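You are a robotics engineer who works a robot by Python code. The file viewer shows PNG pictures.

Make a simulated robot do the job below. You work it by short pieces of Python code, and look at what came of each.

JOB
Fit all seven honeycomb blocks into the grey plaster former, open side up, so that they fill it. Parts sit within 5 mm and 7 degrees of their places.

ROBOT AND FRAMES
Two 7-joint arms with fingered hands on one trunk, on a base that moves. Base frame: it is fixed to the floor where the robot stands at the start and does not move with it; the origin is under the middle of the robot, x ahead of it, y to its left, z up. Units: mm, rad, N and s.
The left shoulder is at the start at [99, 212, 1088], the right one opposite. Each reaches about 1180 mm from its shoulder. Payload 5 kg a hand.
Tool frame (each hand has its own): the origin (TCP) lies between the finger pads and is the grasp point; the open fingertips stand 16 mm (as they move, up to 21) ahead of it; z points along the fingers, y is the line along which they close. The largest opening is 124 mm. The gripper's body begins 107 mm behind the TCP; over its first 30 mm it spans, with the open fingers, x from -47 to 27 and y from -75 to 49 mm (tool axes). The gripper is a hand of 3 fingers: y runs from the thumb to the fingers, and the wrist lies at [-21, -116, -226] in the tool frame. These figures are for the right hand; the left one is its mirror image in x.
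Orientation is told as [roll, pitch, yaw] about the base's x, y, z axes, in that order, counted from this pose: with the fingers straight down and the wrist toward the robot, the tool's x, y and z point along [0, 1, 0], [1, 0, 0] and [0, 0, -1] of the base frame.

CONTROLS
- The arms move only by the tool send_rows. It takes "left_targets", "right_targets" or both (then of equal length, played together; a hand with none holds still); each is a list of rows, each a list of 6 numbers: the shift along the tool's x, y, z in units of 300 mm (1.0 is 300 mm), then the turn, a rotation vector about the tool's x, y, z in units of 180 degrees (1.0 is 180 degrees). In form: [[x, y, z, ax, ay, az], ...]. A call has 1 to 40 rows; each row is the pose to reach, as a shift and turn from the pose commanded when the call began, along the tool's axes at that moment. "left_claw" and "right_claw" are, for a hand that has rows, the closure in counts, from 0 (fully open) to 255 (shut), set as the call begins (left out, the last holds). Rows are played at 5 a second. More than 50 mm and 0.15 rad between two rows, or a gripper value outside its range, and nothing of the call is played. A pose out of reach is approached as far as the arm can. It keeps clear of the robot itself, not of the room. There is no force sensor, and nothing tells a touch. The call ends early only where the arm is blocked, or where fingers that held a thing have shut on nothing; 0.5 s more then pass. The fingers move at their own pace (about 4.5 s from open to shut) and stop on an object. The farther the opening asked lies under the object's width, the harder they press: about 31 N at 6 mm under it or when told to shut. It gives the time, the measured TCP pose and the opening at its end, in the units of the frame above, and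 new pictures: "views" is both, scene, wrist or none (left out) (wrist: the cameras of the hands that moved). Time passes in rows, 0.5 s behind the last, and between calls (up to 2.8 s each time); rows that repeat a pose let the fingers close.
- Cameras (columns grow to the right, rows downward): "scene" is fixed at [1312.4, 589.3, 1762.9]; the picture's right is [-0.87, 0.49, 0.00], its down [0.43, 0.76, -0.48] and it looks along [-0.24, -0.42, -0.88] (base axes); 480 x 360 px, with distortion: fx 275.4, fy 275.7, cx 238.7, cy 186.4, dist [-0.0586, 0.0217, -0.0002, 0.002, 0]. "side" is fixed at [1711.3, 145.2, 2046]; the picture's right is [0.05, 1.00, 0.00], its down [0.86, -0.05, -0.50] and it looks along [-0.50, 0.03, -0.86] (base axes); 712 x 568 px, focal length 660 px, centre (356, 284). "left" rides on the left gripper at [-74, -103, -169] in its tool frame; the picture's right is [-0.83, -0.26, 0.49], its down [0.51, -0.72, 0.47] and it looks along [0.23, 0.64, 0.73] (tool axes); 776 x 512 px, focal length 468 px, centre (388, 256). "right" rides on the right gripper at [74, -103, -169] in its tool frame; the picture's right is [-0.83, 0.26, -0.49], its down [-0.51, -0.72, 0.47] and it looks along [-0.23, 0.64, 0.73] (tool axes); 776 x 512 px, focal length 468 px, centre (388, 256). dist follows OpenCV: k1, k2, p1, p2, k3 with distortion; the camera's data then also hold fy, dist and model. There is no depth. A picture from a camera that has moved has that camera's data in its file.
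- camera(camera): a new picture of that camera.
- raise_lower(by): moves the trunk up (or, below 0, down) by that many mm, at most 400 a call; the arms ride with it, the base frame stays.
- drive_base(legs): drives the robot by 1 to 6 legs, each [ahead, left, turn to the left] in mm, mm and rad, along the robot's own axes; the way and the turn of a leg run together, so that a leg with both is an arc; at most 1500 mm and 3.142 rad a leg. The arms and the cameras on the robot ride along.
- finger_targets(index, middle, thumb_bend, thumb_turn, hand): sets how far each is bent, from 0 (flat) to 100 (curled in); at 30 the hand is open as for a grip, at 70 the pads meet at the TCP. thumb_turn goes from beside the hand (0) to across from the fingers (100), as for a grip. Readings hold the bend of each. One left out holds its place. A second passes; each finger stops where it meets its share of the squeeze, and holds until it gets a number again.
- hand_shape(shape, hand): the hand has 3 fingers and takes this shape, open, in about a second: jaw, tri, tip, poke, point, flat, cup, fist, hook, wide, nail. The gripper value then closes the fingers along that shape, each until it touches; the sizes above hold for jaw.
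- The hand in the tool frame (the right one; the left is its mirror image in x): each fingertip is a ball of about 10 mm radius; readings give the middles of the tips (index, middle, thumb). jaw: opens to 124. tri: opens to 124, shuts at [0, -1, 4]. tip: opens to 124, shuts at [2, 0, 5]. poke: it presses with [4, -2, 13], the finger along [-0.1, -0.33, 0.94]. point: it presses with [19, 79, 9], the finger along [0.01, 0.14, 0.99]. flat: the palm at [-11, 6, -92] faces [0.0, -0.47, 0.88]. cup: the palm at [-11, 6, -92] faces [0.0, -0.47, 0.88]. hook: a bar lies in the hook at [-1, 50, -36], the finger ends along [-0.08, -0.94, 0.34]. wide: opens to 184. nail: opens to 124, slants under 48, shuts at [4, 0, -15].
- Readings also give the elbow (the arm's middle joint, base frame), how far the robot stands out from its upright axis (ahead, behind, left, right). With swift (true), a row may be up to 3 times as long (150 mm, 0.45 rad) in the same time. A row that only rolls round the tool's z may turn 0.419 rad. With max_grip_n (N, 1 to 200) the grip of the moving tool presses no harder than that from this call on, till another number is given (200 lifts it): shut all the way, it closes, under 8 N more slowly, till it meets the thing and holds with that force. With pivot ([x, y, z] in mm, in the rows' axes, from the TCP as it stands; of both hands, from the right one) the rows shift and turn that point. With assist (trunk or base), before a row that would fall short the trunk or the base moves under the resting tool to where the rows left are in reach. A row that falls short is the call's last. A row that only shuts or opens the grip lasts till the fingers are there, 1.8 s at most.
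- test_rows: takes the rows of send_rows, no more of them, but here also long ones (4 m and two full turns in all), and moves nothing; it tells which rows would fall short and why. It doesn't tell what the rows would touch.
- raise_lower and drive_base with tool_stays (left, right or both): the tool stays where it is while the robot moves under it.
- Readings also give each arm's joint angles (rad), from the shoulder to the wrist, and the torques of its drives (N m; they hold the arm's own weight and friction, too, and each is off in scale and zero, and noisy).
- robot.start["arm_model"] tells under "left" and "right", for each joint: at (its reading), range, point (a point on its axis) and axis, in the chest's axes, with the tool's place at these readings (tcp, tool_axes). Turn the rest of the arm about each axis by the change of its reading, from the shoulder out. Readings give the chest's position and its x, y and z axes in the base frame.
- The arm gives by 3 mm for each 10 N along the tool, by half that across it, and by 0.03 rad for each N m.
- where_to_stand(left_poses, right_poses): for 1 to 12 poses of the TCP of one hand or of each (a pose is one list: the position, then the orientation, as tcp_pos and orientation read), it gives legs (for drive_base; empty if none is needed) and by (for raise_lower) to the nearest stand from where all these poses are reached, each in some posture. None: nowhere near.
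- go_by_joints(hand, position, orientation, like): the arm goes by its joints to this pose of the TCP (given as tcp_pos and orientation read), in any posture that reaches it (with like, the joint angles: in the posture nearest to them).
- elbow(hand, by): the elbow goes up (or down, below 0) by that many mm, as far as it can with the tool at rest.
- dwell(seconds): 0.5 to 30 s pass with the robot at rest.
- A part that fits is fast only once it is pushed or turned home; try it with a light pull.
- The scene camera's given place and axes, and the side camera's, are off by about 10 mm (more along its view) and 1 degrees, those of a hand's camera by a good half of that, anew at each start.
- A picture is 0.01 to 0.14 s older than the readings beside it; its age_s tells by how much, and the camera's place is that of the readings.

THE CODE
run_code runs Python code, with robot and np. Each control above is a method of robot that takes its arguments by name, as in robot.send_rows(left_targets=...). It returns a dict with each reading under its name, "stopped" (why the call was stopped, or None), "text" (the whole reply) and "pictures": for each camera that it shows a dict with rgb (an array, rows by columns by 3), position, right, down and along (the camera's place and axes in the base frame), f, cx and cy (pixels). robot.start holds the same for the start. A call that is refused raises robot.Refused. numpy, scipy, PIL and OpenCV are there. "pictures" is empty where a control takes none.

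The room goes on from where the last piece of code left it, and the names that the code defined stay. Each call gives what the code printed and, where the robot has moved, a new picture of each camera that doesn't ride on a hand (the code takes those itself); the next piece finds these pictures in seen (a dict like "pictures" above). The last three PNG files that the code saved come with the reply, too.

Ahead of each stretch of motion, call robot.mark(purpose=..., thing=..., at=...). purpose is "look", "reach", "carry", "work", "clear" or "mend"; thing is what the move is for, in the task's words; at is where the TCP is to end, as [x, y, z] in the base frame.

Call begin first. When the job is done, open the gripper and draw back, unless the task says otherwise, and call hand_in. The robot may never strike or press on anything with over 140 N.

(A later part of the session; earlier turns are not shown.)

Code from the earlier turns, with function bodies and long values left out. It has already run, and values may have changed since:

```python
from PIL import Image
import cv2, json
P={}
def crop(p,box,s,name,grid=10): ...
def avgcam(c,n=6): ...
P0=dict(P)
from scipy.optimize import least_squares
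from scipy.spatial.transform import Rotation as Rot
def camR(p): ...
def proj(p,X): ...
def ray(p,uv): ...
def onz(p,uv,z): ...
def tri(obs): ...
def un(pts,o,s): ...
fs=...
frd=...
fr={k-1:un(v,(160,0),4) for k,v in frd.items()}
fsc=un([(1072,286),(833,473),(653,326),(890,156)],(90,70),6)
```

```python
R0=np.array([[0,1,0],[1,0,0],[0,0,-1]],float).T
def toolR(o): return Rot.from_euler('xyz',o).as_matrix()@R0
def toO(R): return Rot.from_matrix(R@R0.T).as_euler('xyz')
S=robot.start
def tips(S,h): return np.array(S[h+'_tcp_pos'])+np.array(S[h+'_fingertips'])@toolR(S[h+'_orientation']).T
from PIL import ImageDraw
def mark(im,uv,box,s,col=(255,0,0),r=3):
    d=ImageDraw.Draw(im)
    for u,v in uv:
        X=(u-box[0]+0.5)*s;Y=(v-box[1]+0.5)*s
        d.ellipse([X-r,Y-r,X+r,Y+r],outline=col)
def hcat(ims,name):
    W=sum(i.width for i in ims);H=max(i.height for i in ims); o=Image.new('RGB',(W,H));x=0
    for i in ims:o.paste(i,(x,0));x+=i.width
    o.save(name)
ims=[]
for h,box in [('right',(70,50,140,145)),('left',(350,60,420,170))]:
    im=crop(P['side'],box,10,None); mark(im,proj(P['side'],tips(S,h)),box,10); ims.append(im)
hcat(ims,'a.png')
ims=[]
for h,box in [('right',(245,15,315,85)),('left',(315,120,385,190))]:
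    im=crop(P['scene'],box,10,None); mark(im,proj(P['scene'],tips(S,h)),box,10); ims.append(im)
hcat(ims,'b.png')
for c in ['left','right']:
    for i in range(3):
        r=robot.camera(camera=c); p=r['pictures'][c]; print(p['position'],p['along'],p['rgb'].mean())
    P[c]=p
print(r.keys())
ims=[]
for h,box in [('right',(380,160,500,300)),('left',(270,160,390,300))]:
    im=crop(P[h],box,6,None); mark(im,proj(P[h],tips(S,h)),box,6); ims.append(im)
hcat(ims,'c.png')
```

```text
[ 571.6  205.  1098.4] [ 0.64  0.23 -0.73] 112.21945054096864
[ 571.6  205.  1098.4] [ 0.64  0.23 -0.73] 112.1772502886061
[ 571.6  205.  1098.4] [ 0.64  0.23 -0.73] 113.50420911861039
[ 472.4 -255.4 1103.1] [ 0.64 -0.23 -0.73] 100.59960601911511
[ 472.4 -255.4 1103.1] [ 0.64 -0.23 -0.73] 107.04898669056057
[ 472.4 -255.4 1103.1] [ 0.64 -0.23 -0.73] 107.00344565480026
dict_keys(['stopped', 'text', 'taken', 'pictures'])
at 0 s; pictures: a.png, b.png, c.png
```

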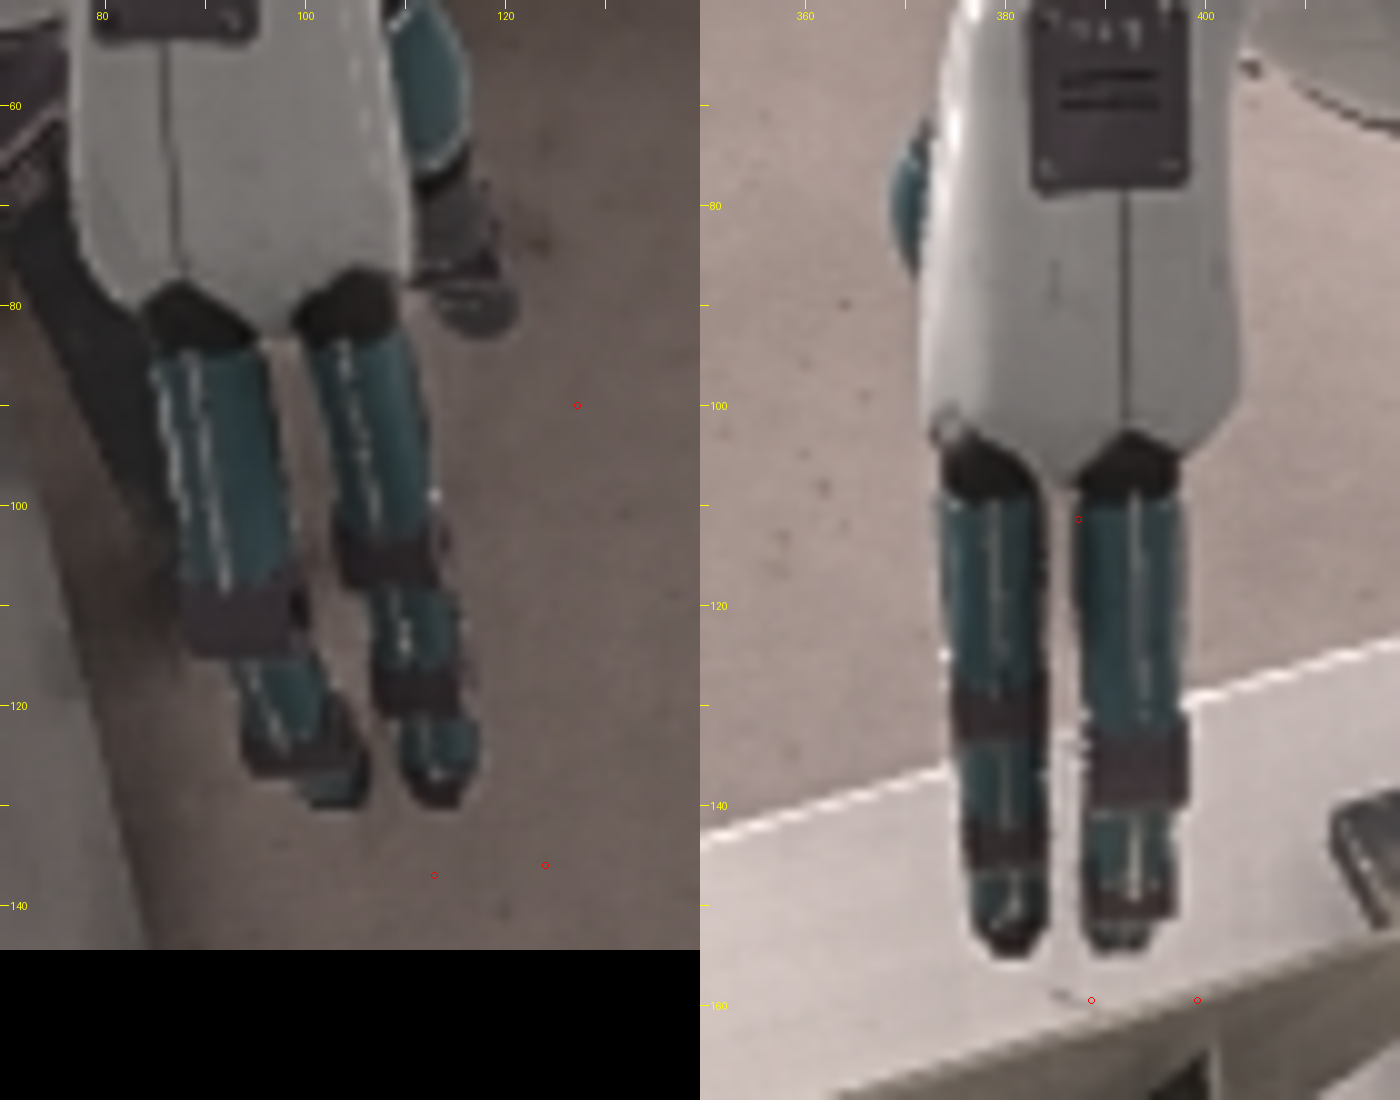

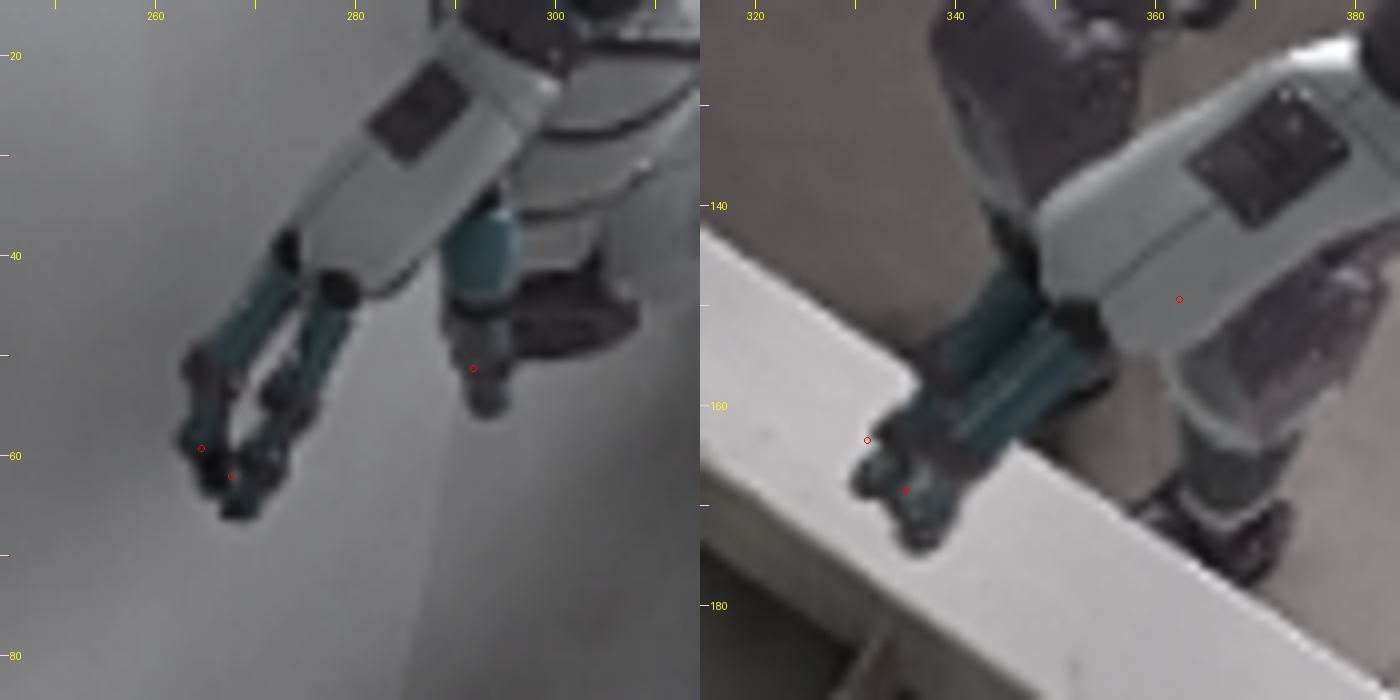

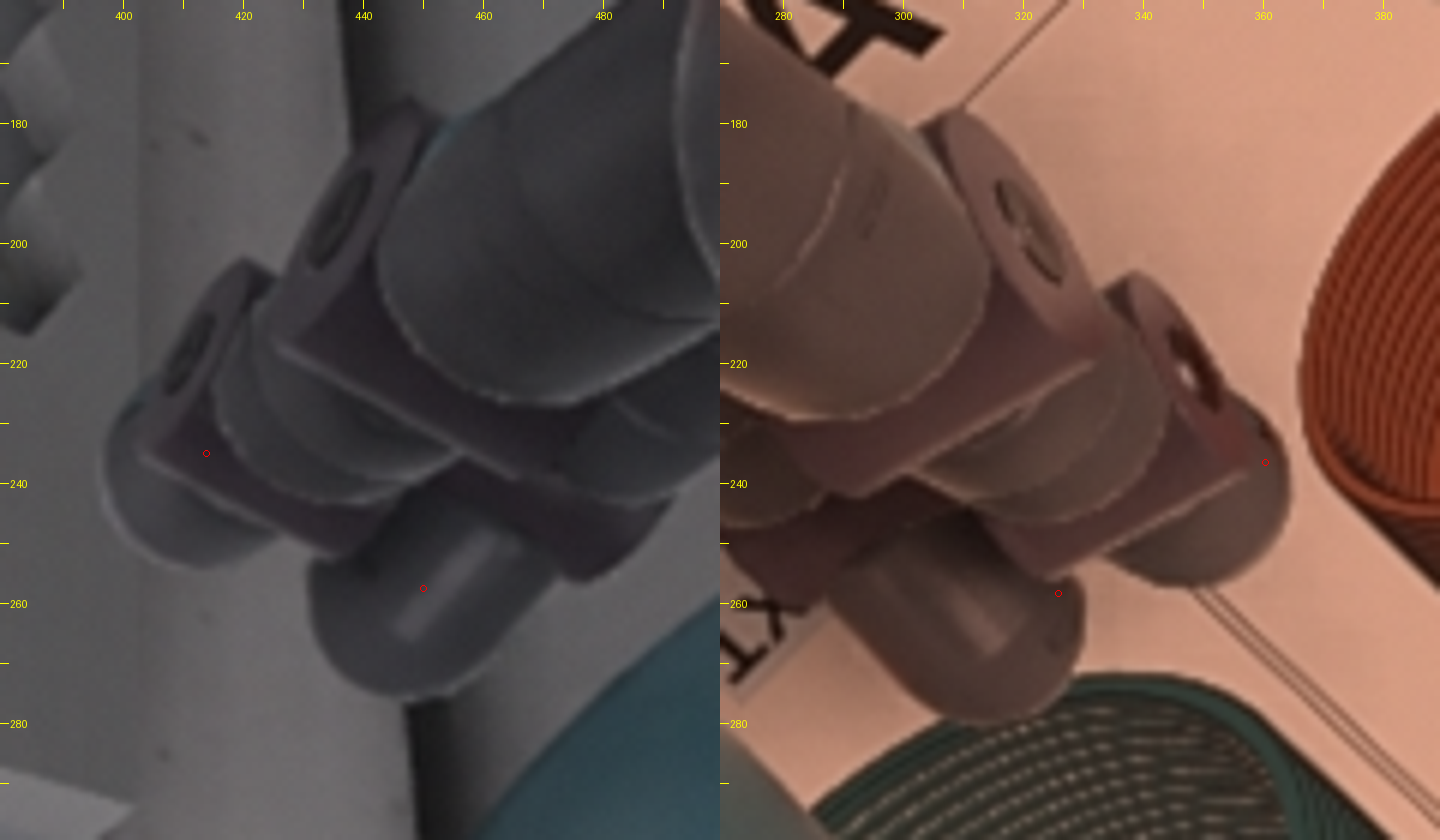

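```python
s3=np.sqrt(3)/2
# former cells: (u,v) in pitch units; u away from robot, v = to the left (col0 at v=0, others negative)
FC=[(u,0) for u in range(6)]+[(u+.5,-s3) for u in range(5)]+[(u,-2*s3) for u in range(6)]+[(u+.5,-3*s3) for u in range(5)]+[(u,-4*s3) for u in range(2,6)]
FC=np.array(FC,float)
def outline(cells,pitch,off):
    # ccw outline of union of hexes (neighbours at 0,60..deg), offset outward by off
    cells=np.array(cells); E={}
    key=lambda p:(int(round(p[0]*2)),int(round(p[1]*np.sqrt(3)*2)))
    for c in cells:
        for k in range(6):
            a=k*np.pi/3; n=np.array([np.cos(a),np.sin(a)])
            if np.min(np.linalg.norm(cells-(c+n),axis=1))>0.1:
                p0=c+np.array([np.cos(a-np.pi/6),np.sin(a-np.pi/6)])/np.sqrt(3)
                p1=c+np.array([np.cos(a+np.pi/6),np.sin(a+np.pi/6)])/np.sqrt(3)
                E[key(p0)]=(p0,p1,n)
    k0=min(E); L=[];k=k0
    while True:
        L.append(E[k]); k=key(E[k][1])
        if k==k0:break
    return np.array([L[i][0]*pitch+off*(L[i][2]+L[i-1][2])/1.5 for i in range(len(L))])
def R2(a): return np.array([[np.cos(a),-np.sin(a)],[np.sin(a),np.cos(a)]])
def place(pts,pose,z): 
    q=np.atleast_2d(pts)@R2(pose[2]).T+np.array(pose[:2]); return np.c_[q,np.full(len(q),z)]
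SH={'black':[(0,0),(1,0),(2,0),(3,0)],'white':[(0,0),(1,0),(2,0)],'green':[(0,0),(1,0),(.5,s3)],
    'blue':[(0,0),(1,0),(-.5,s3),(-.5,-s3)]}
bs={'tan':un([(134,235),(206,316),(333,285),(378,175)],(100,340),6),
    'brown':un([(598,541),(603,662),(719,711),(725,837)],(100,340),6),
    'blue':un([(1124,500),(1206,588),(1158,385),(1000,534)],(100,340),6),
    'green':un([(387,140),(338,215),(446,218)],(400,210),6),
    'white':un([(897,565),(1005,544),(1112,521)],(400,210),6),
    'orange':un([(218,872),(146,956),(193,1064),(241,1173)],(400,210),6),
    'black':np.array([(233.2,186.2),(250,182.9),(266.9,179.6),(283.7,176.3)])}
bc={'tan':un([(501,411),(477,452),(507,484),(561,474)],(90,70),6),
    'brown':un([(437,629),(384,657),(381,710),(326,738)],(90,70),6),
    'blue':un([(535,821),(509,875),(596,807),(499,779)],(90,70),6),
    'green':un([(839,442),(773,436),(810,496)],(190,170),6),
    'white':un([(736,855),(791,919),(846,982)],(190,170),6),
    'orange':un([(336,538),(270,518),(221,568),(170,619)],(190,170),6),
    'black':un([(1173,358),(1212,389),(1251,421),(1291,453)],(90,70),6)}
BP={}
for n in bs:
    X=onz(P['side'],bs[n],760)[:,:2]
    a=np.arctan2(*(X[1]-X[0])[::-1]); L=(X-X[0])@R2(a)/41
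    r_=np.round(L[:,1]/s3); q=np.round(L[:,0]-r_/2)
    SH[n]=np.c_[q+r_/2,r_*s3]; BP[n]=[*X[0],a]; print(n,SH[n].tolist(),np.abs(L-SH[n]).max())
FO=outline(FC,41,0); W=place(FO,[731,-233,0.28],748); Xs=onz(P['side'],fs[:40],748)
fidx=[int(np.argmin(np.linalg.norm(W-W.mean(0)-(x-Xs.mean(0)),axis=1))) for x in Xs]; print(fidx)
def adj(p,d):
    q=dict(p); R=camR(p); q['position']=p['position']+R@d[:3]; R=R@Rot.from_rotvec(np.radians(d[3:6])).as_matrix()
    q['right'],q['down'],q['along']=R.T; return q
tipobs={'side':[('right',0,(113.2,126.5)),('right',1,(102.8,126.7)),('right',2,(117.3,79.5)),('left',0,(380.3,151.3)),('left',1,(391,151.2))],
'scene':[('right',0,(268.5,64.5)),('right',1,(265.8,62.1)),('right',2,(293.3,54.3)),('left',0,(331.7,167.3)),('left',1,(336.5,172.5))],
'right':[('right',0,(412.3,238.2)),('right',1,(447,259.8))],'left':[('left',0,(348.7,241.3)),('left',1,(314.2,263.5))]}
names=list(bs); cams=['side','scene','right','left']
def unpack(x):
    D={c:x[6*i:6*i+6] for i,c in enumerate(cams)}
    return D,x[24:27],x[27],x[28],x[29],x[30],x[31:35],{n:x[35+3*i:38+3*i] for i,n in enumerate(names)}
def rect(m): return np.array([(m[0],m[2]),(m[1],m[2]),(m[1],m[3]),(m[0],m[3])])
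def res0(x):
    D,fp,zf,zb,pit,cl,m,B=unpack(x); C={c:adj(P0[c],D[c]) for c in cams}; r=[]
    for c in cams:
        r.append(D[c]/(np.array([7,7,12,.7,.7,.7])*(1 if c in('side','scene') else .55)))
        for h,i,uv in tipobs[c]: r.append((proj(C[c],tips(robot.start,h)[i])[0]-uv)/(0.8 if c in('side','scene') else 2.0))
    W=place(np.r_[outline(FC,pit,cl)[fidx],rect(m)],fp,zf)
    r.append((proj(C['side'],W)-fs).ravel()/.4)
    r.append((proj(C['right'],W[list(fr)])-np.array(list(fr.values()))).ravel()/.5)
    r.append((proj(C['scene'],W[40:])-fsc).ravel()/.5)
    for n in names:
        W=place(SH[n]*pit,B[n],zb)
        r.append((proj(C['side'],W)-bs[n]).ravel()/.4); r.append((proj(C['scene'],W)-bc[n]).ravel()/.4)
    return np.concatenate(r)
x0=np.r_[np.zeros(24),731,-233,.28,748,765,41,1,-32,237,35,-177,np.concatenate([BP[n] for n in names])]
sol=least_squares(res0,x0); sd=np.sqrt(np.diag(np.linalg.inv(sol.jac.T@sol.jac)))
print(sol.cost,len(sol.fun)); 
for a,b in zip(unpack(sol.x),unpack(sd)): print(a,'+-',b)
```

```text
tan [[0.0, 0.0], [1.0, 0.0], [1.5, 0.8660254037844386], [1.0, 1.7320508075688772]] 0.06246385457542414
brown [[0.0, 0.0], [1.0, 0.0], [1.5, 0.8660254037844386], [2.5, 0.8660254037844386]] 0.04686061392537022
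blue [[0.0, 0.0], [1.0, -0.0], [-0.5, 0.8660254037844386], [-0.5, -0.8660254037844386]] 0.05162355494084736
green [[0.0, 0.0], [1.0, -0.0], [0.5, 0.8660254037844386]] 0.0207880764046533
white [[0.0, 0.0], [1.0, 0.0], [2.0, 0.0]] 0.06915667687236349
orange [[0.0, 0.0], [1.0, 0.0], [1.5, 0.8660254037844386], [2.0, 1.7320508075688772]] 0.057118389424875904
black [[0.0, 0.0], [1.0, -0.0], [2.0, -0.0], [3.0, -0.0]] 0.09750128728826635
[35, 34, 33, 32, 31, 30, 29, 28, 27, 26, 25, 24, 23, 22, 21, 20, 19, 18, 17, 16, 15, 14, 13, 12, 11, 10, 9, 8, 7, 6, 5, 4, 3, 2, 1, 0, 39, 38, 37, 36]
49.636676142716084 328
{'side': array([ 4.38, -2.38,  1.34, -0.8 ,  0.62, -0.21]), 'scene': array([ 6.34, -7.14,  5.05,  0.37, -0.42, -0.23]), 'right': array([-1.39, -1.59, -5.34, -0.06,  0.48,  0.21]), 'left': array([ 4.96, -2.17,  1.69,  0.1 ,  0.22,  0.02])} +- {'side': array([4.13, 3.58, 3.59, 0.14, 0.15, 0.11]), 'scene': array([3.75, 3.49, 3.16, 0.16, 0.17, 0.14]), 'right': array([0.93, 0.93, 1.29, 0.12, 0.12, 0.12]), 'left': array([1.78, 1.69, 6.1 , 0.35, 0.35, 0.38])}
[ 747.54 -221.98    0.28] +- [0.82 0.69 0.  ]
731.0081879944559 +- 1.060323168749126
744.9559841030576 +- 2.3500565647185834
42.013219278890155 +- 0.10337732590604898
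-0.13863452899735274 +- 0.12553391892593418
[ -32.93  243.05   36.35 -181.77] +- [0.4  0.74 0.33 0.56]
{'tan': array([1178.2 , -294.16,    0.74]), 'brown': array([1295.32, -127.24,    0.1 ]), 'blue': array([1291.1 ,   47.94,    0.74]), 'green': array([848.69, 470.21,  -0.6 ]), 'white': array([1047.82,  635.52,    1.74]), 'orange': array([1158.21,  367.09,   -0.76]), 'black': array([684.51, -80.69,   1.77])} +- {'tan': array([1.74, 1.63, 0.01]), 'brown': array([1.73, 1.75, 0.01]), 'blue': array([1.81, 1.62, 0.01]), 'green': array([2.18, 1.65, 0.02]), 'white': array([2.42, 2.11, 0.01]), 'orange': array([1.99, 1.64, 0.01]), 'black': array([2.13, 0.94, 0.01])}
at 0 s; pictures: none, as the robot has not moved
```

```python
D,fp,zf,zb,pit,cl,fm,B=unpack(sol.x); C={c:adj(P0[c],D[c]) for c in cams}
def zbelow(p,top,bot,z):
    X=onz(p,top,z)[0]; zs=np.arange(z-80,z,.05); e=np.linalg.norm(proj(p,np.c_[np.tile(X[:2],(len(zs),1)),zs])-bot,axis=1); return zs[e.argmin()],e.min()
u4=lambda p:un(p,(160,0),4)
print('table',zbelow(C['right'],u4((121,926)),u4((101,992)),zf),zbelow(C['right'],u4((970,1178)),u4((917,1222)),zf))
print('floor',zbelow(C['right'],u4((528,344)),u4((510,386)),zf),zbelow(C['right'],u4((604,378)),u4((583,420)),zf),zbelow(C['right'],u4((812,476)),u4((789,511)),zf))
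u2=lambda p:un(p,(0,0),2)
c1=lambda p:un(p,(90,70),6); c2=lambda p:un(p,(190,170),6)
for n,a,b in [('board2 top R',u2((461,627)),c1((615,452))),('board2 top L',u2((887,511)),c2((538,322))),('board1 top R',u2((501,438)),c1((1012,342))),('board1 top L',u2((893,293)),c2((990,147))),
  ('board1 base far L',u2((875,461)),c2((815,362))),('board1 base far R',u2((551,566)),c1((958,607))),('board2 base far L',u2((872,664)),c2((440,508))),
  ('table near R',u2((125,455)),c1((848,113))),('funnel',u2((395,635)),c1((715,450))),('pot red',u2((1106,417)),c2((1072,677))),('post',u2((995,338)),c2((1138,412))),('knob',u2((743,822)),c2((42,414))),('wrench hole',u2((1003,704)),c2((456,748))),('wrench sq',u2((953,586)),c2((633,576))),('pot rim',u2((1115,474)),c2((998,760)))]:
    print(n,*tri([(C['side'],a),(C['scene'],b)]))
zt=708
print('table corners',onz(C['side'],u2([(125,455),(1340,105),(260,1130),(345,1135),(1424,712)]),zt),onz(C['scene'],c1((68,695)),zt))
print('board1 bottom R',onz(C['right'],[(58,120),(0,103)],zt),'board2 bottom R',onz(C['right'],[(224,29)],zt))
print('wall floor line',onz(C['side'],u2([(200,425),(165,280)]),0),onz(C['right'],[(272,455),(272,510),(0,437)],0))
# tilings
def k2(p): return (int(round(p[0]*2)),int(round(p[1]/s3)))
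Fk={k2(c):i for i,c in enumerate(FC)}
PL={}
for n in names:
    L={}
    for k in range(6):
        q=SH[n]@R2(k*np.pi/3).T
        for c in FC:
            ks=[k2(p+c) for p in q]
            if all(a in Fk for a in ks): L.setdefault(frozenset(Fk[a] for a in ks),[]).append((k,Fk[k2(c)]))
    PL[n]=L
sols=[]
def rec(used,ch):
    if len(ch)==7: sols.append(dict(ch));return
    f=min(set(range(26))-used)
    for n in names:
        if n in ch: continue
        for s in PL[n]:
            if f in s and not(s&used): ch[n]=s;rec(used|s,ch);del ch[n]
rec(frozenset(),{})
print(len(sols))
cols={'tan':(200,170,110),'brown':(130,80,50),'blue':(70,100,190),'green':(70,140,60),'white':(240,240,240),'orange':(240,130,40),'black':(50,50,50)}
im=Image.new('RGB',(1500,330*((len(sols)+4)//5)),(140,140,140));d=ImageDraw.Draw(im)
for i,s in enumerate(sols):
    o=np.array([60+300*(i%5),280+330*(i//5)])
    for n in s:
        q=outline(FC[list(s[n])],42,-1); d.polygon([tuple(o+(-p[1],-p[0])) for p in q],fill=cols[n])
    for j,c in enumerate(FC*42): d.text(tuple(o+(-c[1]-4,-c[0]-4)),str(j),fill=(255,0,0))
    d.text(tuple(o+(0,30)),str(i))
    print(i,{n:[int(np.degrees((fp[2]+k*np.pi/3-B[n][2]+np.pi)%(2*np.pi)-np.pi)) for k,_ in PL[n][s[n]]] for n in names})
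im.save('a.png')
```

```text
table (np.float64(701.7581879944097), np.float64(1.0271933738414185)) (np.float64(702.1081879944094), np.float64(0.3668933972999796))
floor (np.float64(713.558187994399), np.float64(0.40111951518194755)) (np.float64(712.7581879943997), np.float64(0.18874382636101167)) (np.float64(714.1081879943985), np.float64(0.0748945134105597))
board2 top R [1155.21  -35.06  972.7 ] [np.float64(1.8905351031517588), np.float64(1.8905351031519513)]
board2 top L [1043.59  368.29  965.03] [np.float64(0.143694956278405), np.float64(0.1436949562787557)]
board1 top R [895.81 -16.15 926.08] [np.float64(13.868398400560931), np.float64(13.868398400561057)]
board1 top L [778.82 405.47 975.2 ] [np.float64(0.5473587215017418), np.float64(0.5473587215018607)]
board1 base far L [813.3  413.91 709.18] [np.float64(0.6166197370357526), np.float64(0.6166197370358935)]
board1 base far R [940.82  19.39 707.16] [np.float64(0.3281863889364488), np.float64(0.32818638893654084)]
board2 base far L [1086.88  377.43  713.15] [np.float64(1.5042289471346244), np.float64(1.5042289471348174)]
table near R [ 758.86 -499.6   704.74] [np.float64(0.5581297182972199), np.float64(0.5581297182973807)]
funnel [1061.17 -138.78  790.68] [np.float64(3.8433007023092727), np.float64(3.8433007023092727)]
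pot red [872.3  646.01 864.16] [np.float64(0.6206844601598595), np.float64(0.6206844601594065)]
post [720.21 553.18 824.83] [np.float64(2.8988690879622), np.float64(2.8988690879623555)]
knob [1284.04  218.91  774.37] [np.float64(0.4113296587268663), np.float64(0.4113296587268934)]
wrench hole [1157.12  508.42  743.91] [np.float64(0.28094367375989177), np.float64(0.2809436737602717)]
wrench sq [1010.48  475.7   743.55] [np.float64(0.17233646708434128), np.float64(0.17233646708403433)]
pot rim [910.78 663.72 807.72] [np.float64(0.25800316805708395), np.float64(0.25800316805717566)]
table corners [[ 760.51 -498.34  708.  ]
 [ 220.4  1169.45  708.  ]
 [1536.07 -249.3   708.  ]
 [1544.73 -169.75  708.  ]
 [1174.84  982.43  708.  ]] [[1559.3  -235.24  708.  ]]
board1 bottom R [[755.13 -44.31 708.  ]
 [740.24  -4.61 708.  ]] board2 bottom R [[1005.12  -78.23  708.  ]]
wall floor line [[ 196.45 -711.68    0.  ]
 [-168.33 -830.17    0.  ]] [[ 754.71 -514.24    0.  ]
 [ 655.45 -560.15    0.  ]
 [ 596.63  -40.65    0.  ]]
1
0 {'tan': [153], 'brown': [70, -109], 'blue': [33, 153, -86], 'green': [110, -129, -9], 'white': [-83, 96], 'orange': [179], 'black': [-85, 94]}
at 0 s; pictures: a.png
```

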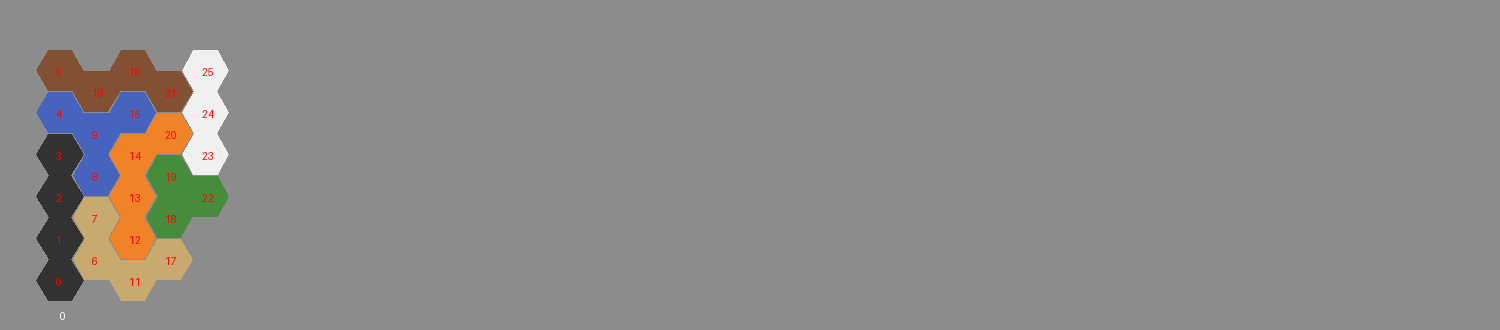

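```python
def gam(a,g=0.6): return (255*(a/255.)**g).astype(np.uint8)
hcat([crop(gam(P0['right']['rgb']),(0,125,90,230),9,None),crop(gam(P0['right']['rgb']),(330,0,425,90),8,None)],'a.png')
crop(gam(P0['scene']['rgb'],.8),(250,0,480,230),6,'b.png')
crop(gam(P0['side']['rgb'],.8),(0,0,500,220),3,'c.png')
print('feet',onz(C['side'],[(262,167),(262,141),(311,150)],0))
```

```text
feet [[   7.49 -102.75    0.  ]
 [-127.25 -104.64    0.  ]
 [ -70.82   92.49    0.  ]]
at 0 s; pictures: a.png, b.png, c.png
```

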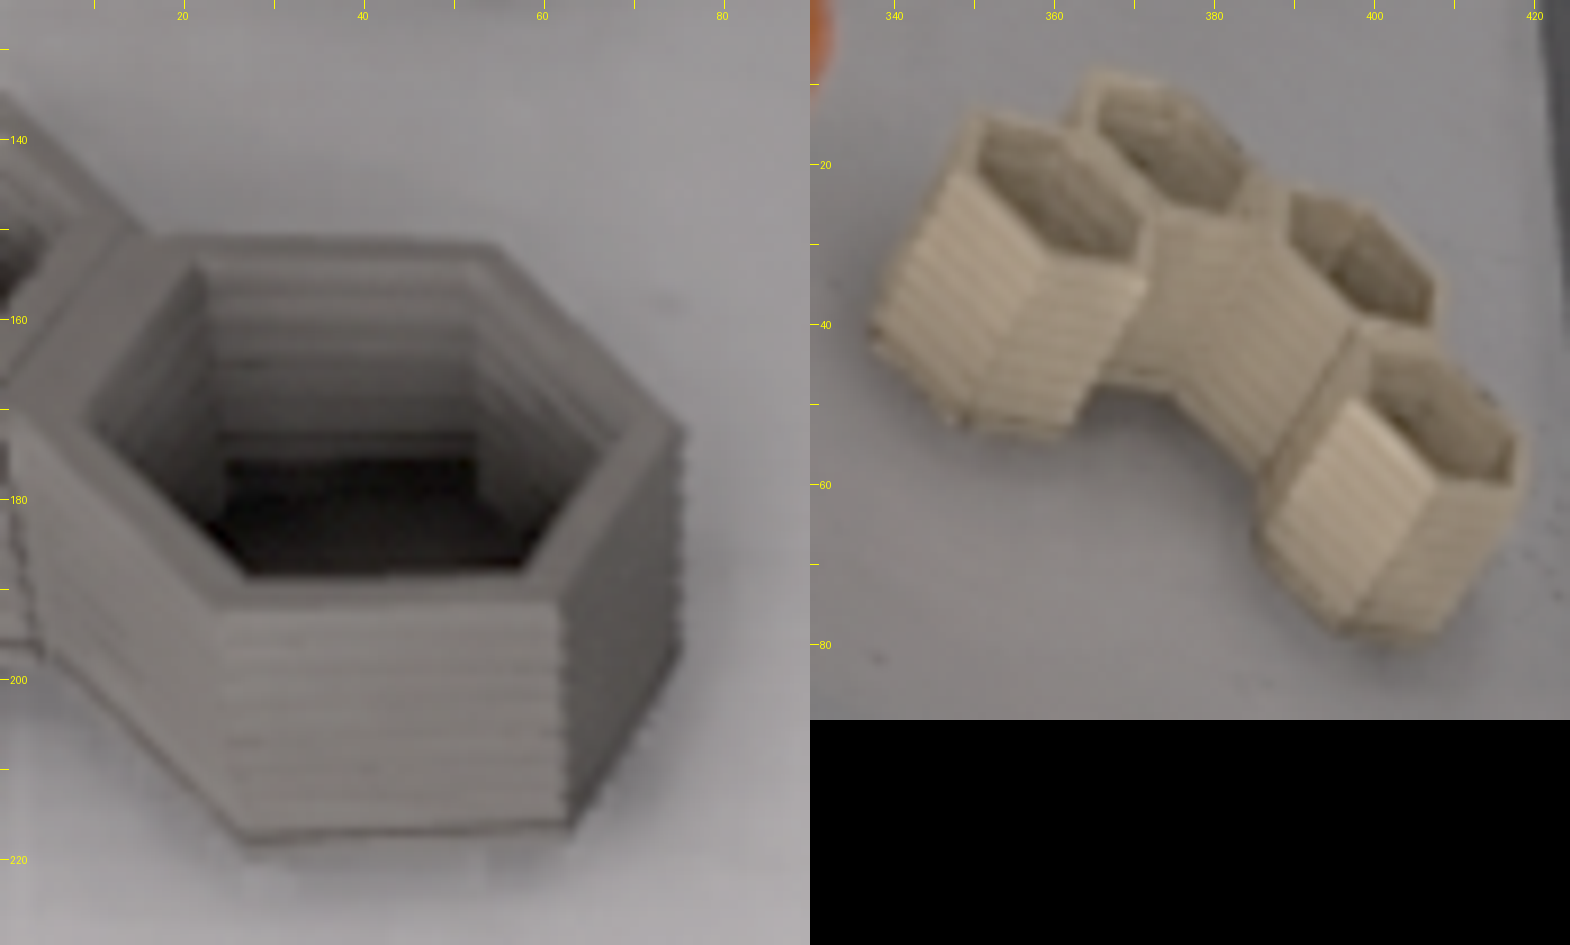

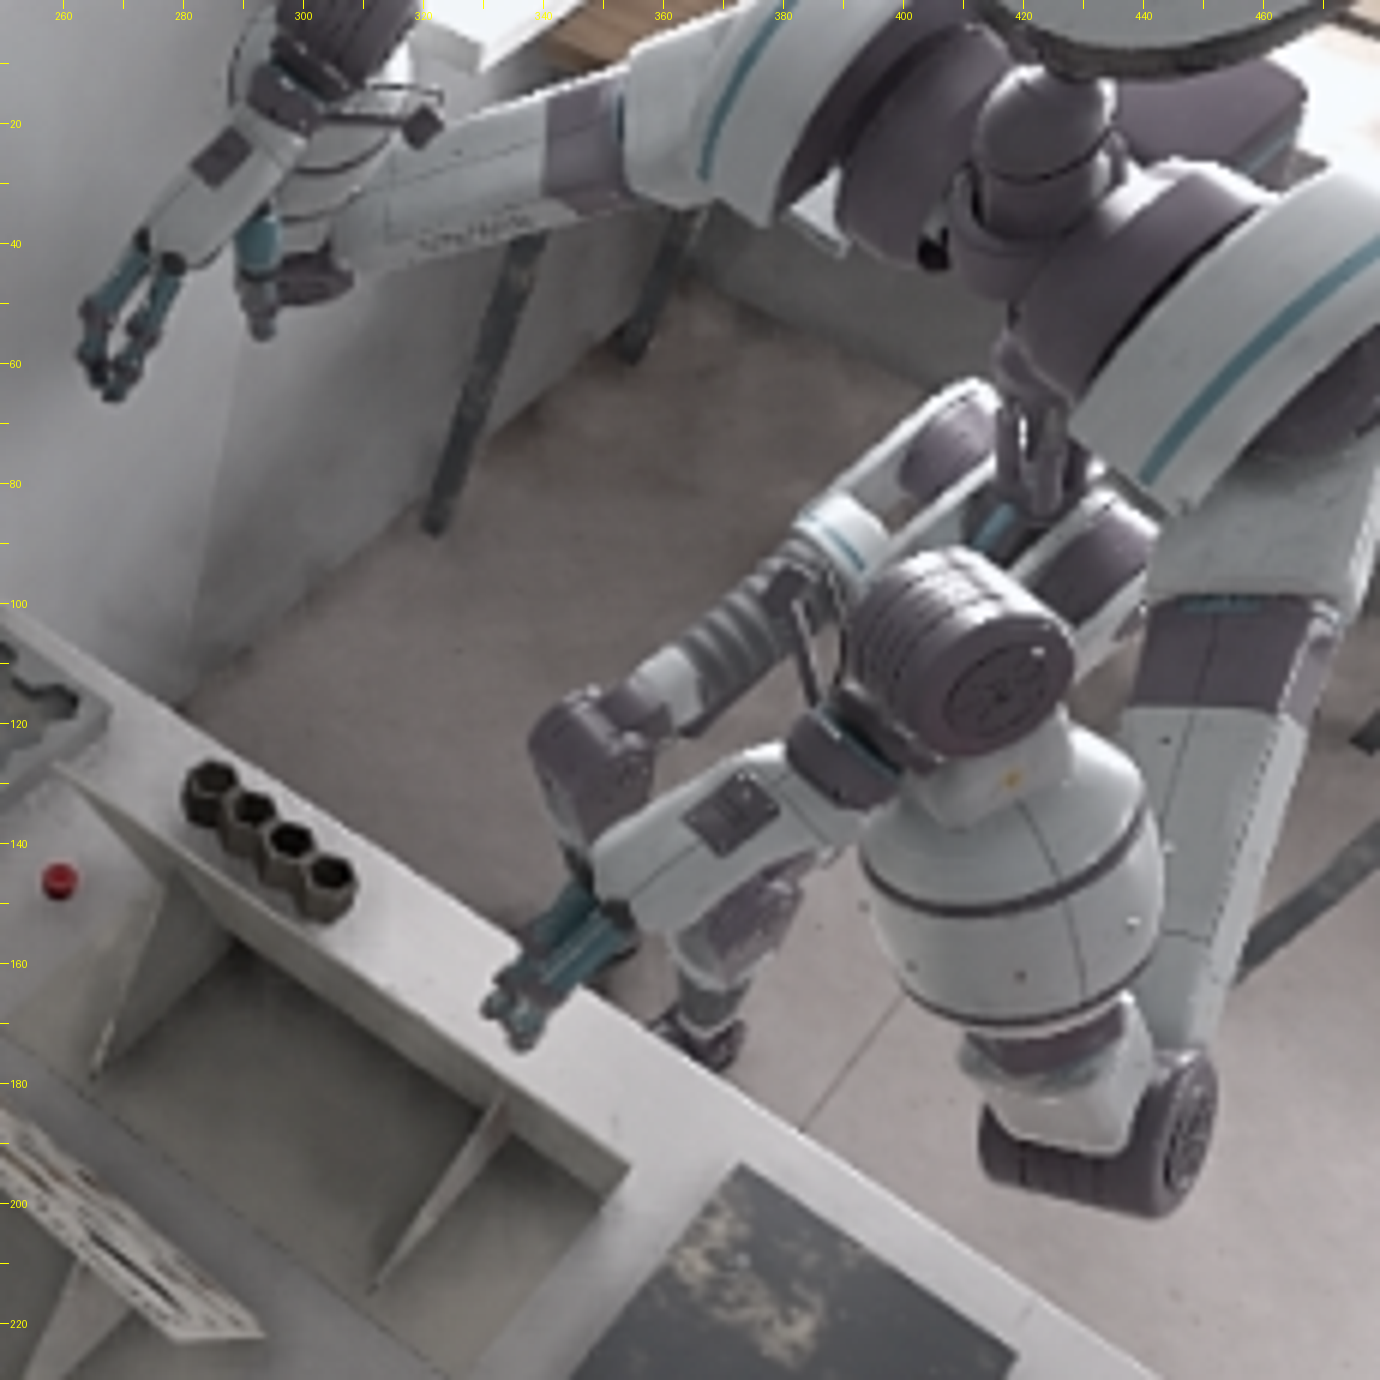

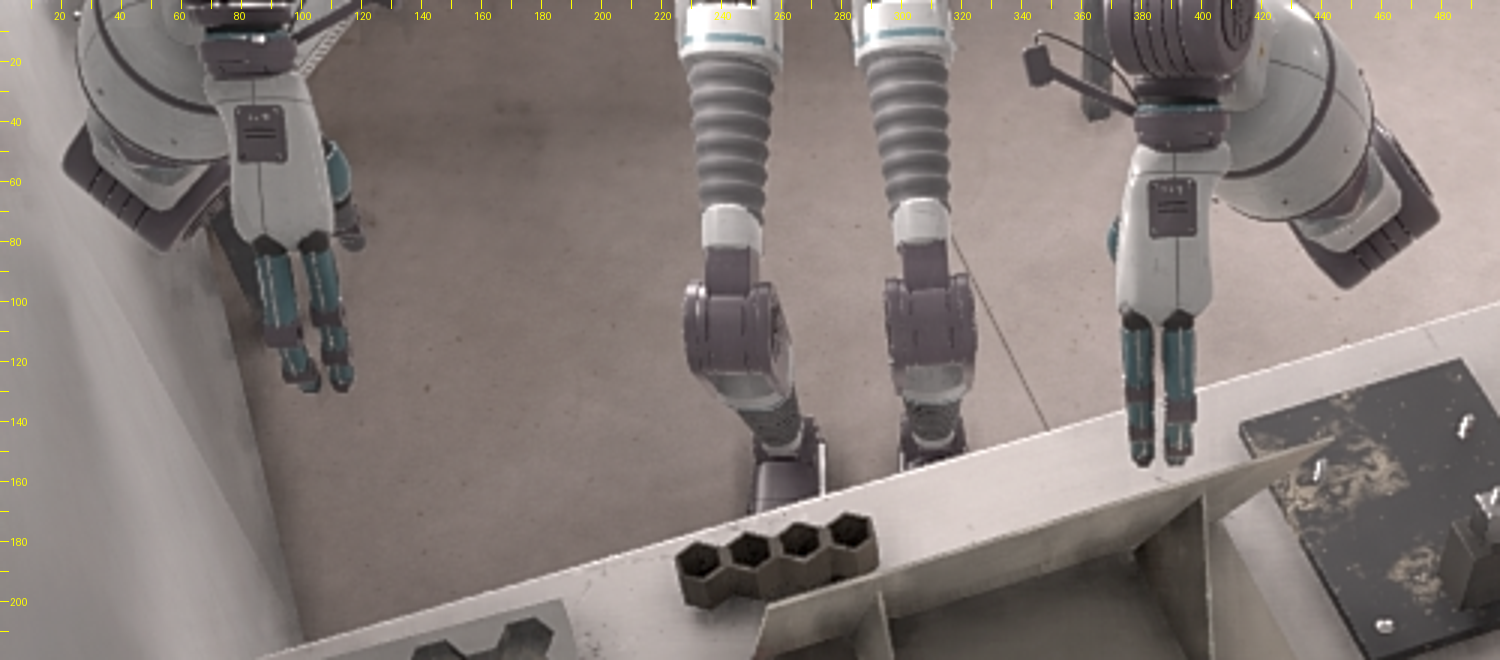

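```python
u9=lambda p:un(p,(0,125),9)
o=onz(C['right'],u9([(2,410),(160,236),(497,243),(688,428),(560,603),(218,608)]),743); i_=onz(C['right'],u9([(88,412),(195,265),(472,268),(622,425),(525,573),(243,578)]),743)
for q in (o,i_): print([np.linalg.norm(q[k]-q[k+3])*s3 for k in range(3)],q.mean(0))
print(zbelow(C['right'],u9((195,265)),u9((224,458)),743),zbelow(C['right'],u9((472,268)),u9((478,457)),743),zbelow(C['right'],u9((218,608)),u9((245,843)),743),zbelow(C['right'],u9((560,603)),u9((572,826)),743),zbelow(C['right'],u9((688,428)),u9((682,650)),743))
TH=0.313; TO=np.array([759,-499.])
def ab(p): p=np.array(p,float); q=p.copy(); q[...,:2]=(p[...,:2]-TO)@R2(TH); return q
def xy(p): p=np.array(p,float); q=p.copy(); q[...,:2]=p[...,:2]@R2(TH).T+TO; return q
for n in names: print(n,ab(place(SH[n]*42,B[n],743))[:,:2].round().tolist())
print(ab(place(FC*42,fp,731))[:,:2].round().tolist(), ab([0,0]))
for n in ['brown','blue','orange','white']:
    c=place(SH[n]*42,B[n],735).mean(0)
    for h in ['left','right']:
        for ph in [-90,0,90]:
            r=robot.where_to_stand(**{h+'_poses':[[*c,0,0,TH+np.radians(ph)]]}); print(n,h,ph,r['text'].replace('\n',' '))
r=robot.test_rows(right_targets=[[0,1,0,0,0,0],[0,2,0,0,0,0],[0,2,-3,0,0,0]]); print(r)
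```

```text
[np.float64(40.730699607902785), np.float64(38.939814795460826), np.float64(38.62616929580331)] [679.82 -83.83 743.  ]
[np.float64(31.76805553237595), np.float64(32.5046231663548), np.float64(32.56993042258561)] [679.92 -83.84 743.  ]
(np.float64(715.3499999999524), np.float64(0.7069670812581414)) (np.float64(715.1499999999526), np.float64(0.19692287730791275)) (np.float64(706.5999999999603), np.float64(0.1914922201261077)) (np.float64(707.1999999999598), np.float64(0.8705321580997191)) (np.float64(708.099999999959), np.float64(0.19786551982880637))
tan [[462.0, 66.0], [500.0, 83.0], [504.0, 125.0], [470.0, 149.0]]
brown [[625.0, 189.0], [666.0, 180.0], [694.0, 211.0], [735.0, 202.0]]
blue [[675.0, 357.0], [713.0, 374.0], [640.0, 381.0], [671.0, 315.0]]
green [[384.0, 895.0], [409.0, 861.0], [425.0, 900.0]]
white [[624.0, 990.0], [630.0, 1032.0], [636.0, 1074.0]]
orange [[646.0, 701.0], [667.0, 664.0], [709.0, 663.0], [751.0, 662.0]]
black [[58.0, 421.0], [63.0, 463.0], [67.0, 504.0], [72.0, 546.0]]
[[74.0, 267.0], [116.0, 266.0], [158.0, 264.0], [200.0, 262.0], [242.0, 261.0], [284.0, 259.0], [94.0, 230.0], [136.0, 228.0], [178.0, 227.0], [220.0, 225.0], [262.0, 224.0], [72.0, 194.0], [114.0, 193.0], [156.0, 191.0], [198.0, 190.0], [240.0, 188.0], [282.0, 187.0], [91.0, 157.0], [133.0, 156.0], [175.0, 154.0], [217.0, 153.0], [259.0, 151.0], [153.0, 119.0], [195.0, 117.0], [237.0, 115.0], [279.0, 114.0]] [-568.47  708.46]
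brown left -90 legs: [[375.0, -300.0, 0.0], [0.0, 0.0, -0.524]] by: -200.0
brown left 0 legs: [[375.0, -300.0, 0.0]] by: -100.0
brown left 90 legs: [[375.0, -300.0, 0.0], [0.0, 0.0, -0.524]] by: -200.0
brown right -90 legs: [[300.0, -75.0, 0.0], [0.0, 0.0, 1.047]] by: -200.0
brown right 0 legs: [[300.0, -75.0, 0.0], [0.0, 0.0, 0.262]] by: -200.0
brown right 90 legs: [[375.0, -300.0, 0.0], [0.0, 0.0, 1.047]] by: -200.0
blue left -90 legs: [[300.0, -75.0, 0.0], [0.0, 0.0, -0.524]] by: -200.0
blue left 0 legs: [[300.0, -75.0, 0.0]] by: -200.0
blue left 90 legs: [[375.0, -300.0, 0.0], [0.0, 0.0, -0.262]] by: -200.0
blue right -90 legs: [[300.0, -75.0, 0.0], [0.0, 0.0, 1.047]] by: -100.0
blue right 0 legs: [[300.0, -75.0, 0.0], [0.0, 0.0, 0.262]] by: -200.0
blue right 90 legs: [[375.0, -300.0, 0.0], [0.0, 0.0, 1.047]] by: -200.0
orange left -90 legs: [[225.0, 150.0, 0.0], [0.0, 0.0, -0.524]] by: -200.0
orange left 0 legs: [[300.0, -75.0, 0.0]] by: 0.0
orange left 90 legs: [[300.0, -75.0, 0.0], [0.0, 0.0, -0.262]] by: -200.0
orange right -90 legs: [[225.0, 150.0, 0.0], [0.0, 0.0, 1.047]] by: -200.0
orange right 0 legs: [[225.0, 150.0, 0.0], [0.0, 0.0, 0.524]] by: -100.0
orange right 90 legs: [[300.0, -75.0, 0.0], [0.0, 0.0, 1.047]] by: -200.0
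white left -90 legs: [[150.0, 375.0, 0.0], [0.0, 0.0, -0.262]] by: -100.0
white left 0 legs: [[225.0, 75.0, 0.0]] by: 0.0
white left 90 legs: [[225.0, 150.0, 0.0]] by: -100.0
white right -90 legs: [[150.0, 300.0, 0.0], [0.0, 0.0, 1.047]] by: -200.0
white right 0 legs: [[150.0, 375.0, 0.0], [0.0, 0.0, 0.262]] by: -100.0
white right 90 legs: [[225.0, 150.0, 0.0], [0.0, 0.0, 1.047]] by: -200.0
{'stopped': None, 'text': 'right hand would fall short: row 2, 3 (row 2: the arm is stretched; short by 51.0 mm and 0.0 rad; no clear posture reaches the last pose from here; with assist the robot looks for a place from which the rows are in reach)\nright fingertips at the last pose, as now bent (base frame): [[1247.0, -320.0, 1829.0], [1248.0, -345.0, 1828.0], [1104.0, -329.0, 1831.0]]', 'right hand would fall short': 'row 2, 3 (row 2: the arm is stretched; short by 51.0 mm and 0.0 rad; no clear posture reaches the last pose from here; with assist the robot looks for a place from which the rows are in reach)', 'right fingertips at the last pose, as now bent (base frame)': [[1247.0, -320.0, 1829.0], [1248.0, -345.0, 1828.0], [1104.0, -329.0, 1831.0]], 'pictures': {}}
at 0 s; pictures: scene, side
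```

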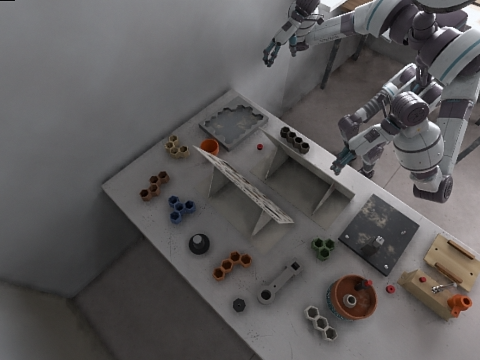

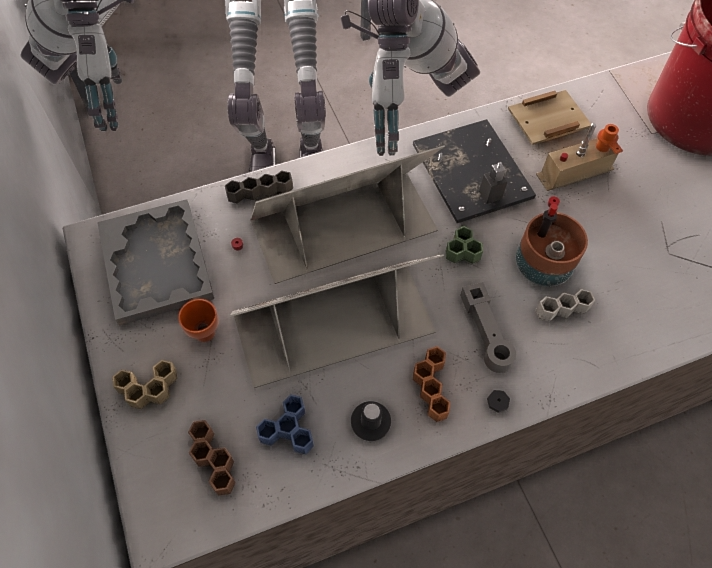

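```python
AM=robot.start['arm_model']
def rv(ax,a):
    x,y,z=ax;c=np.cos(a);s=np.sin(a);t=1-c
    return np.array([[t*x*x+c,t*x*y-s*z,t*x*z+s*y],[t*x*y+s*z,t*y*y+c,t*y*z-s*x],[t*x*z-s*y,t*y*z+s*x,t*z*z+c]])
def fk_(m,q):
    R=np.eye(3);t=np.zeros(3);pts=[];axs=[]
    for i in range(7):
        a=m['axis'][i];p=m['point'][i]
        pts.append(R@p+t);axs.append(R@a)
        Ri=rv(a,q[i]-m['at'][i]); t=R@(p-Ri@p)+t; R=R@Ri
    return R@m['tcp']+t,R@m['R'],np.array(pts),np.array(axs)
M={}
for h in AM:
    m={k:np.array(v,float) for k,v in AM[h].items()}; m['axis']/=np.linalg.norm(m['axis'],axis=1)[:,None]
    m['R']=Rot.from_matrix(m['tool_axes'].T).as_matrix()
    t,R,p,a=fk_(m,np.zeros(7)); M[h]=dict(at=np.zeros(7),axis=a,point=p,tcp=t,R=R,range=m['range'])
    print(h,t,'\n',R,'\n',p,'\n',a)
print('knee',tri([(C['side'],(243.5,108)),(C['scene'],(348,124))]))
print('bench leg',ab(onz(C['scene'],[(322,88),(355,60)],0)),'other leg',ab(onz(C['side'],[(365,40)],0)))
print('wall',ab(onz(C['scene'],[(281,118),(300,99),(331,73)],0)))
print('board1 top R',ab(onz(C['side'],u2([(501,438),(511,404),(893,293)]),972)),ab(onz(C['scene'],c1((1012,342)),972)))
```

```text
left [  -23.42   190.26 -1169.84] 
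 [[-0.   0.8 -0.6]
 [ 1.   0.  -0. ]
 [-0.  -0.6 -0.8]] 
 [[  20.    127.9     0.  ]
 [  20.    211.7     0.  ]
 [  20.01  211.74 -143.52]
 [  55.85  211.67 -478.43]
 [  19.92  211.7  -619.76]
 [  19.86  211.63 -920.09]
 [  19.8   211.59 -975.1 ]] 
 [[ 0. -1.  0.]
 [ 1.  0. -0.]
 [ 0.  0.  1.]
 [ 0. -1.  0.]
 [ 0.  0.  1.]
 [ 0. -1.  0.]
 [ 0.  0.  1.]]
right [  -23.2   -190.35 -1169.8 ] 
 [[-0.   0.8 -0.6]
 [ 1.   0.  -0. ]
 [ 0.  -0.6 -0.8]] 
 [[  20.   -128.      0.  ]
 [  20.   -211.7     0.  ]
 [  19.99 -211.7  -143.53]
 [  55.89 -211.7  -478.48]
 [  19.98 -211.69 -619.82]
 [  19.96 -211.67 -920.06]
 [  20.03 -211.61 -975.04]] 
 [[ 0. -1.  0.]
 [-1.  0.  0.]
 [ 0.  0. -1.]
 [ 0. -1. -0.]
 [-0.  0. -1.]
 [ 0. -1. -0.]
 [ 0.  0. -1.]]
knee (array([ 153.73, -107.42,  472.1 ]), [np.float64(0.4543873335087649), np.float64(0.45438733350829885)])
bench leg [[-1148.31    34.83     0.  ]
 [-1722.65    42.52     0.  ]] other leg [[-1129.57  1257.73     0.  ]]
wall [[ -595.84    -7.78     0.  ]
 [ -891.6    -27.02     0.  ]
 [-1384.81   -22.16     0.  ]]
board1 top R [[329.03 413.11 972.  ]
 [292.66 434.4  972.  ]
 [295.64 855.89 972.  ]] [[294.23 437.38 972.  ]]
at 0 s; pictures: none, as the robot has not moved
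```

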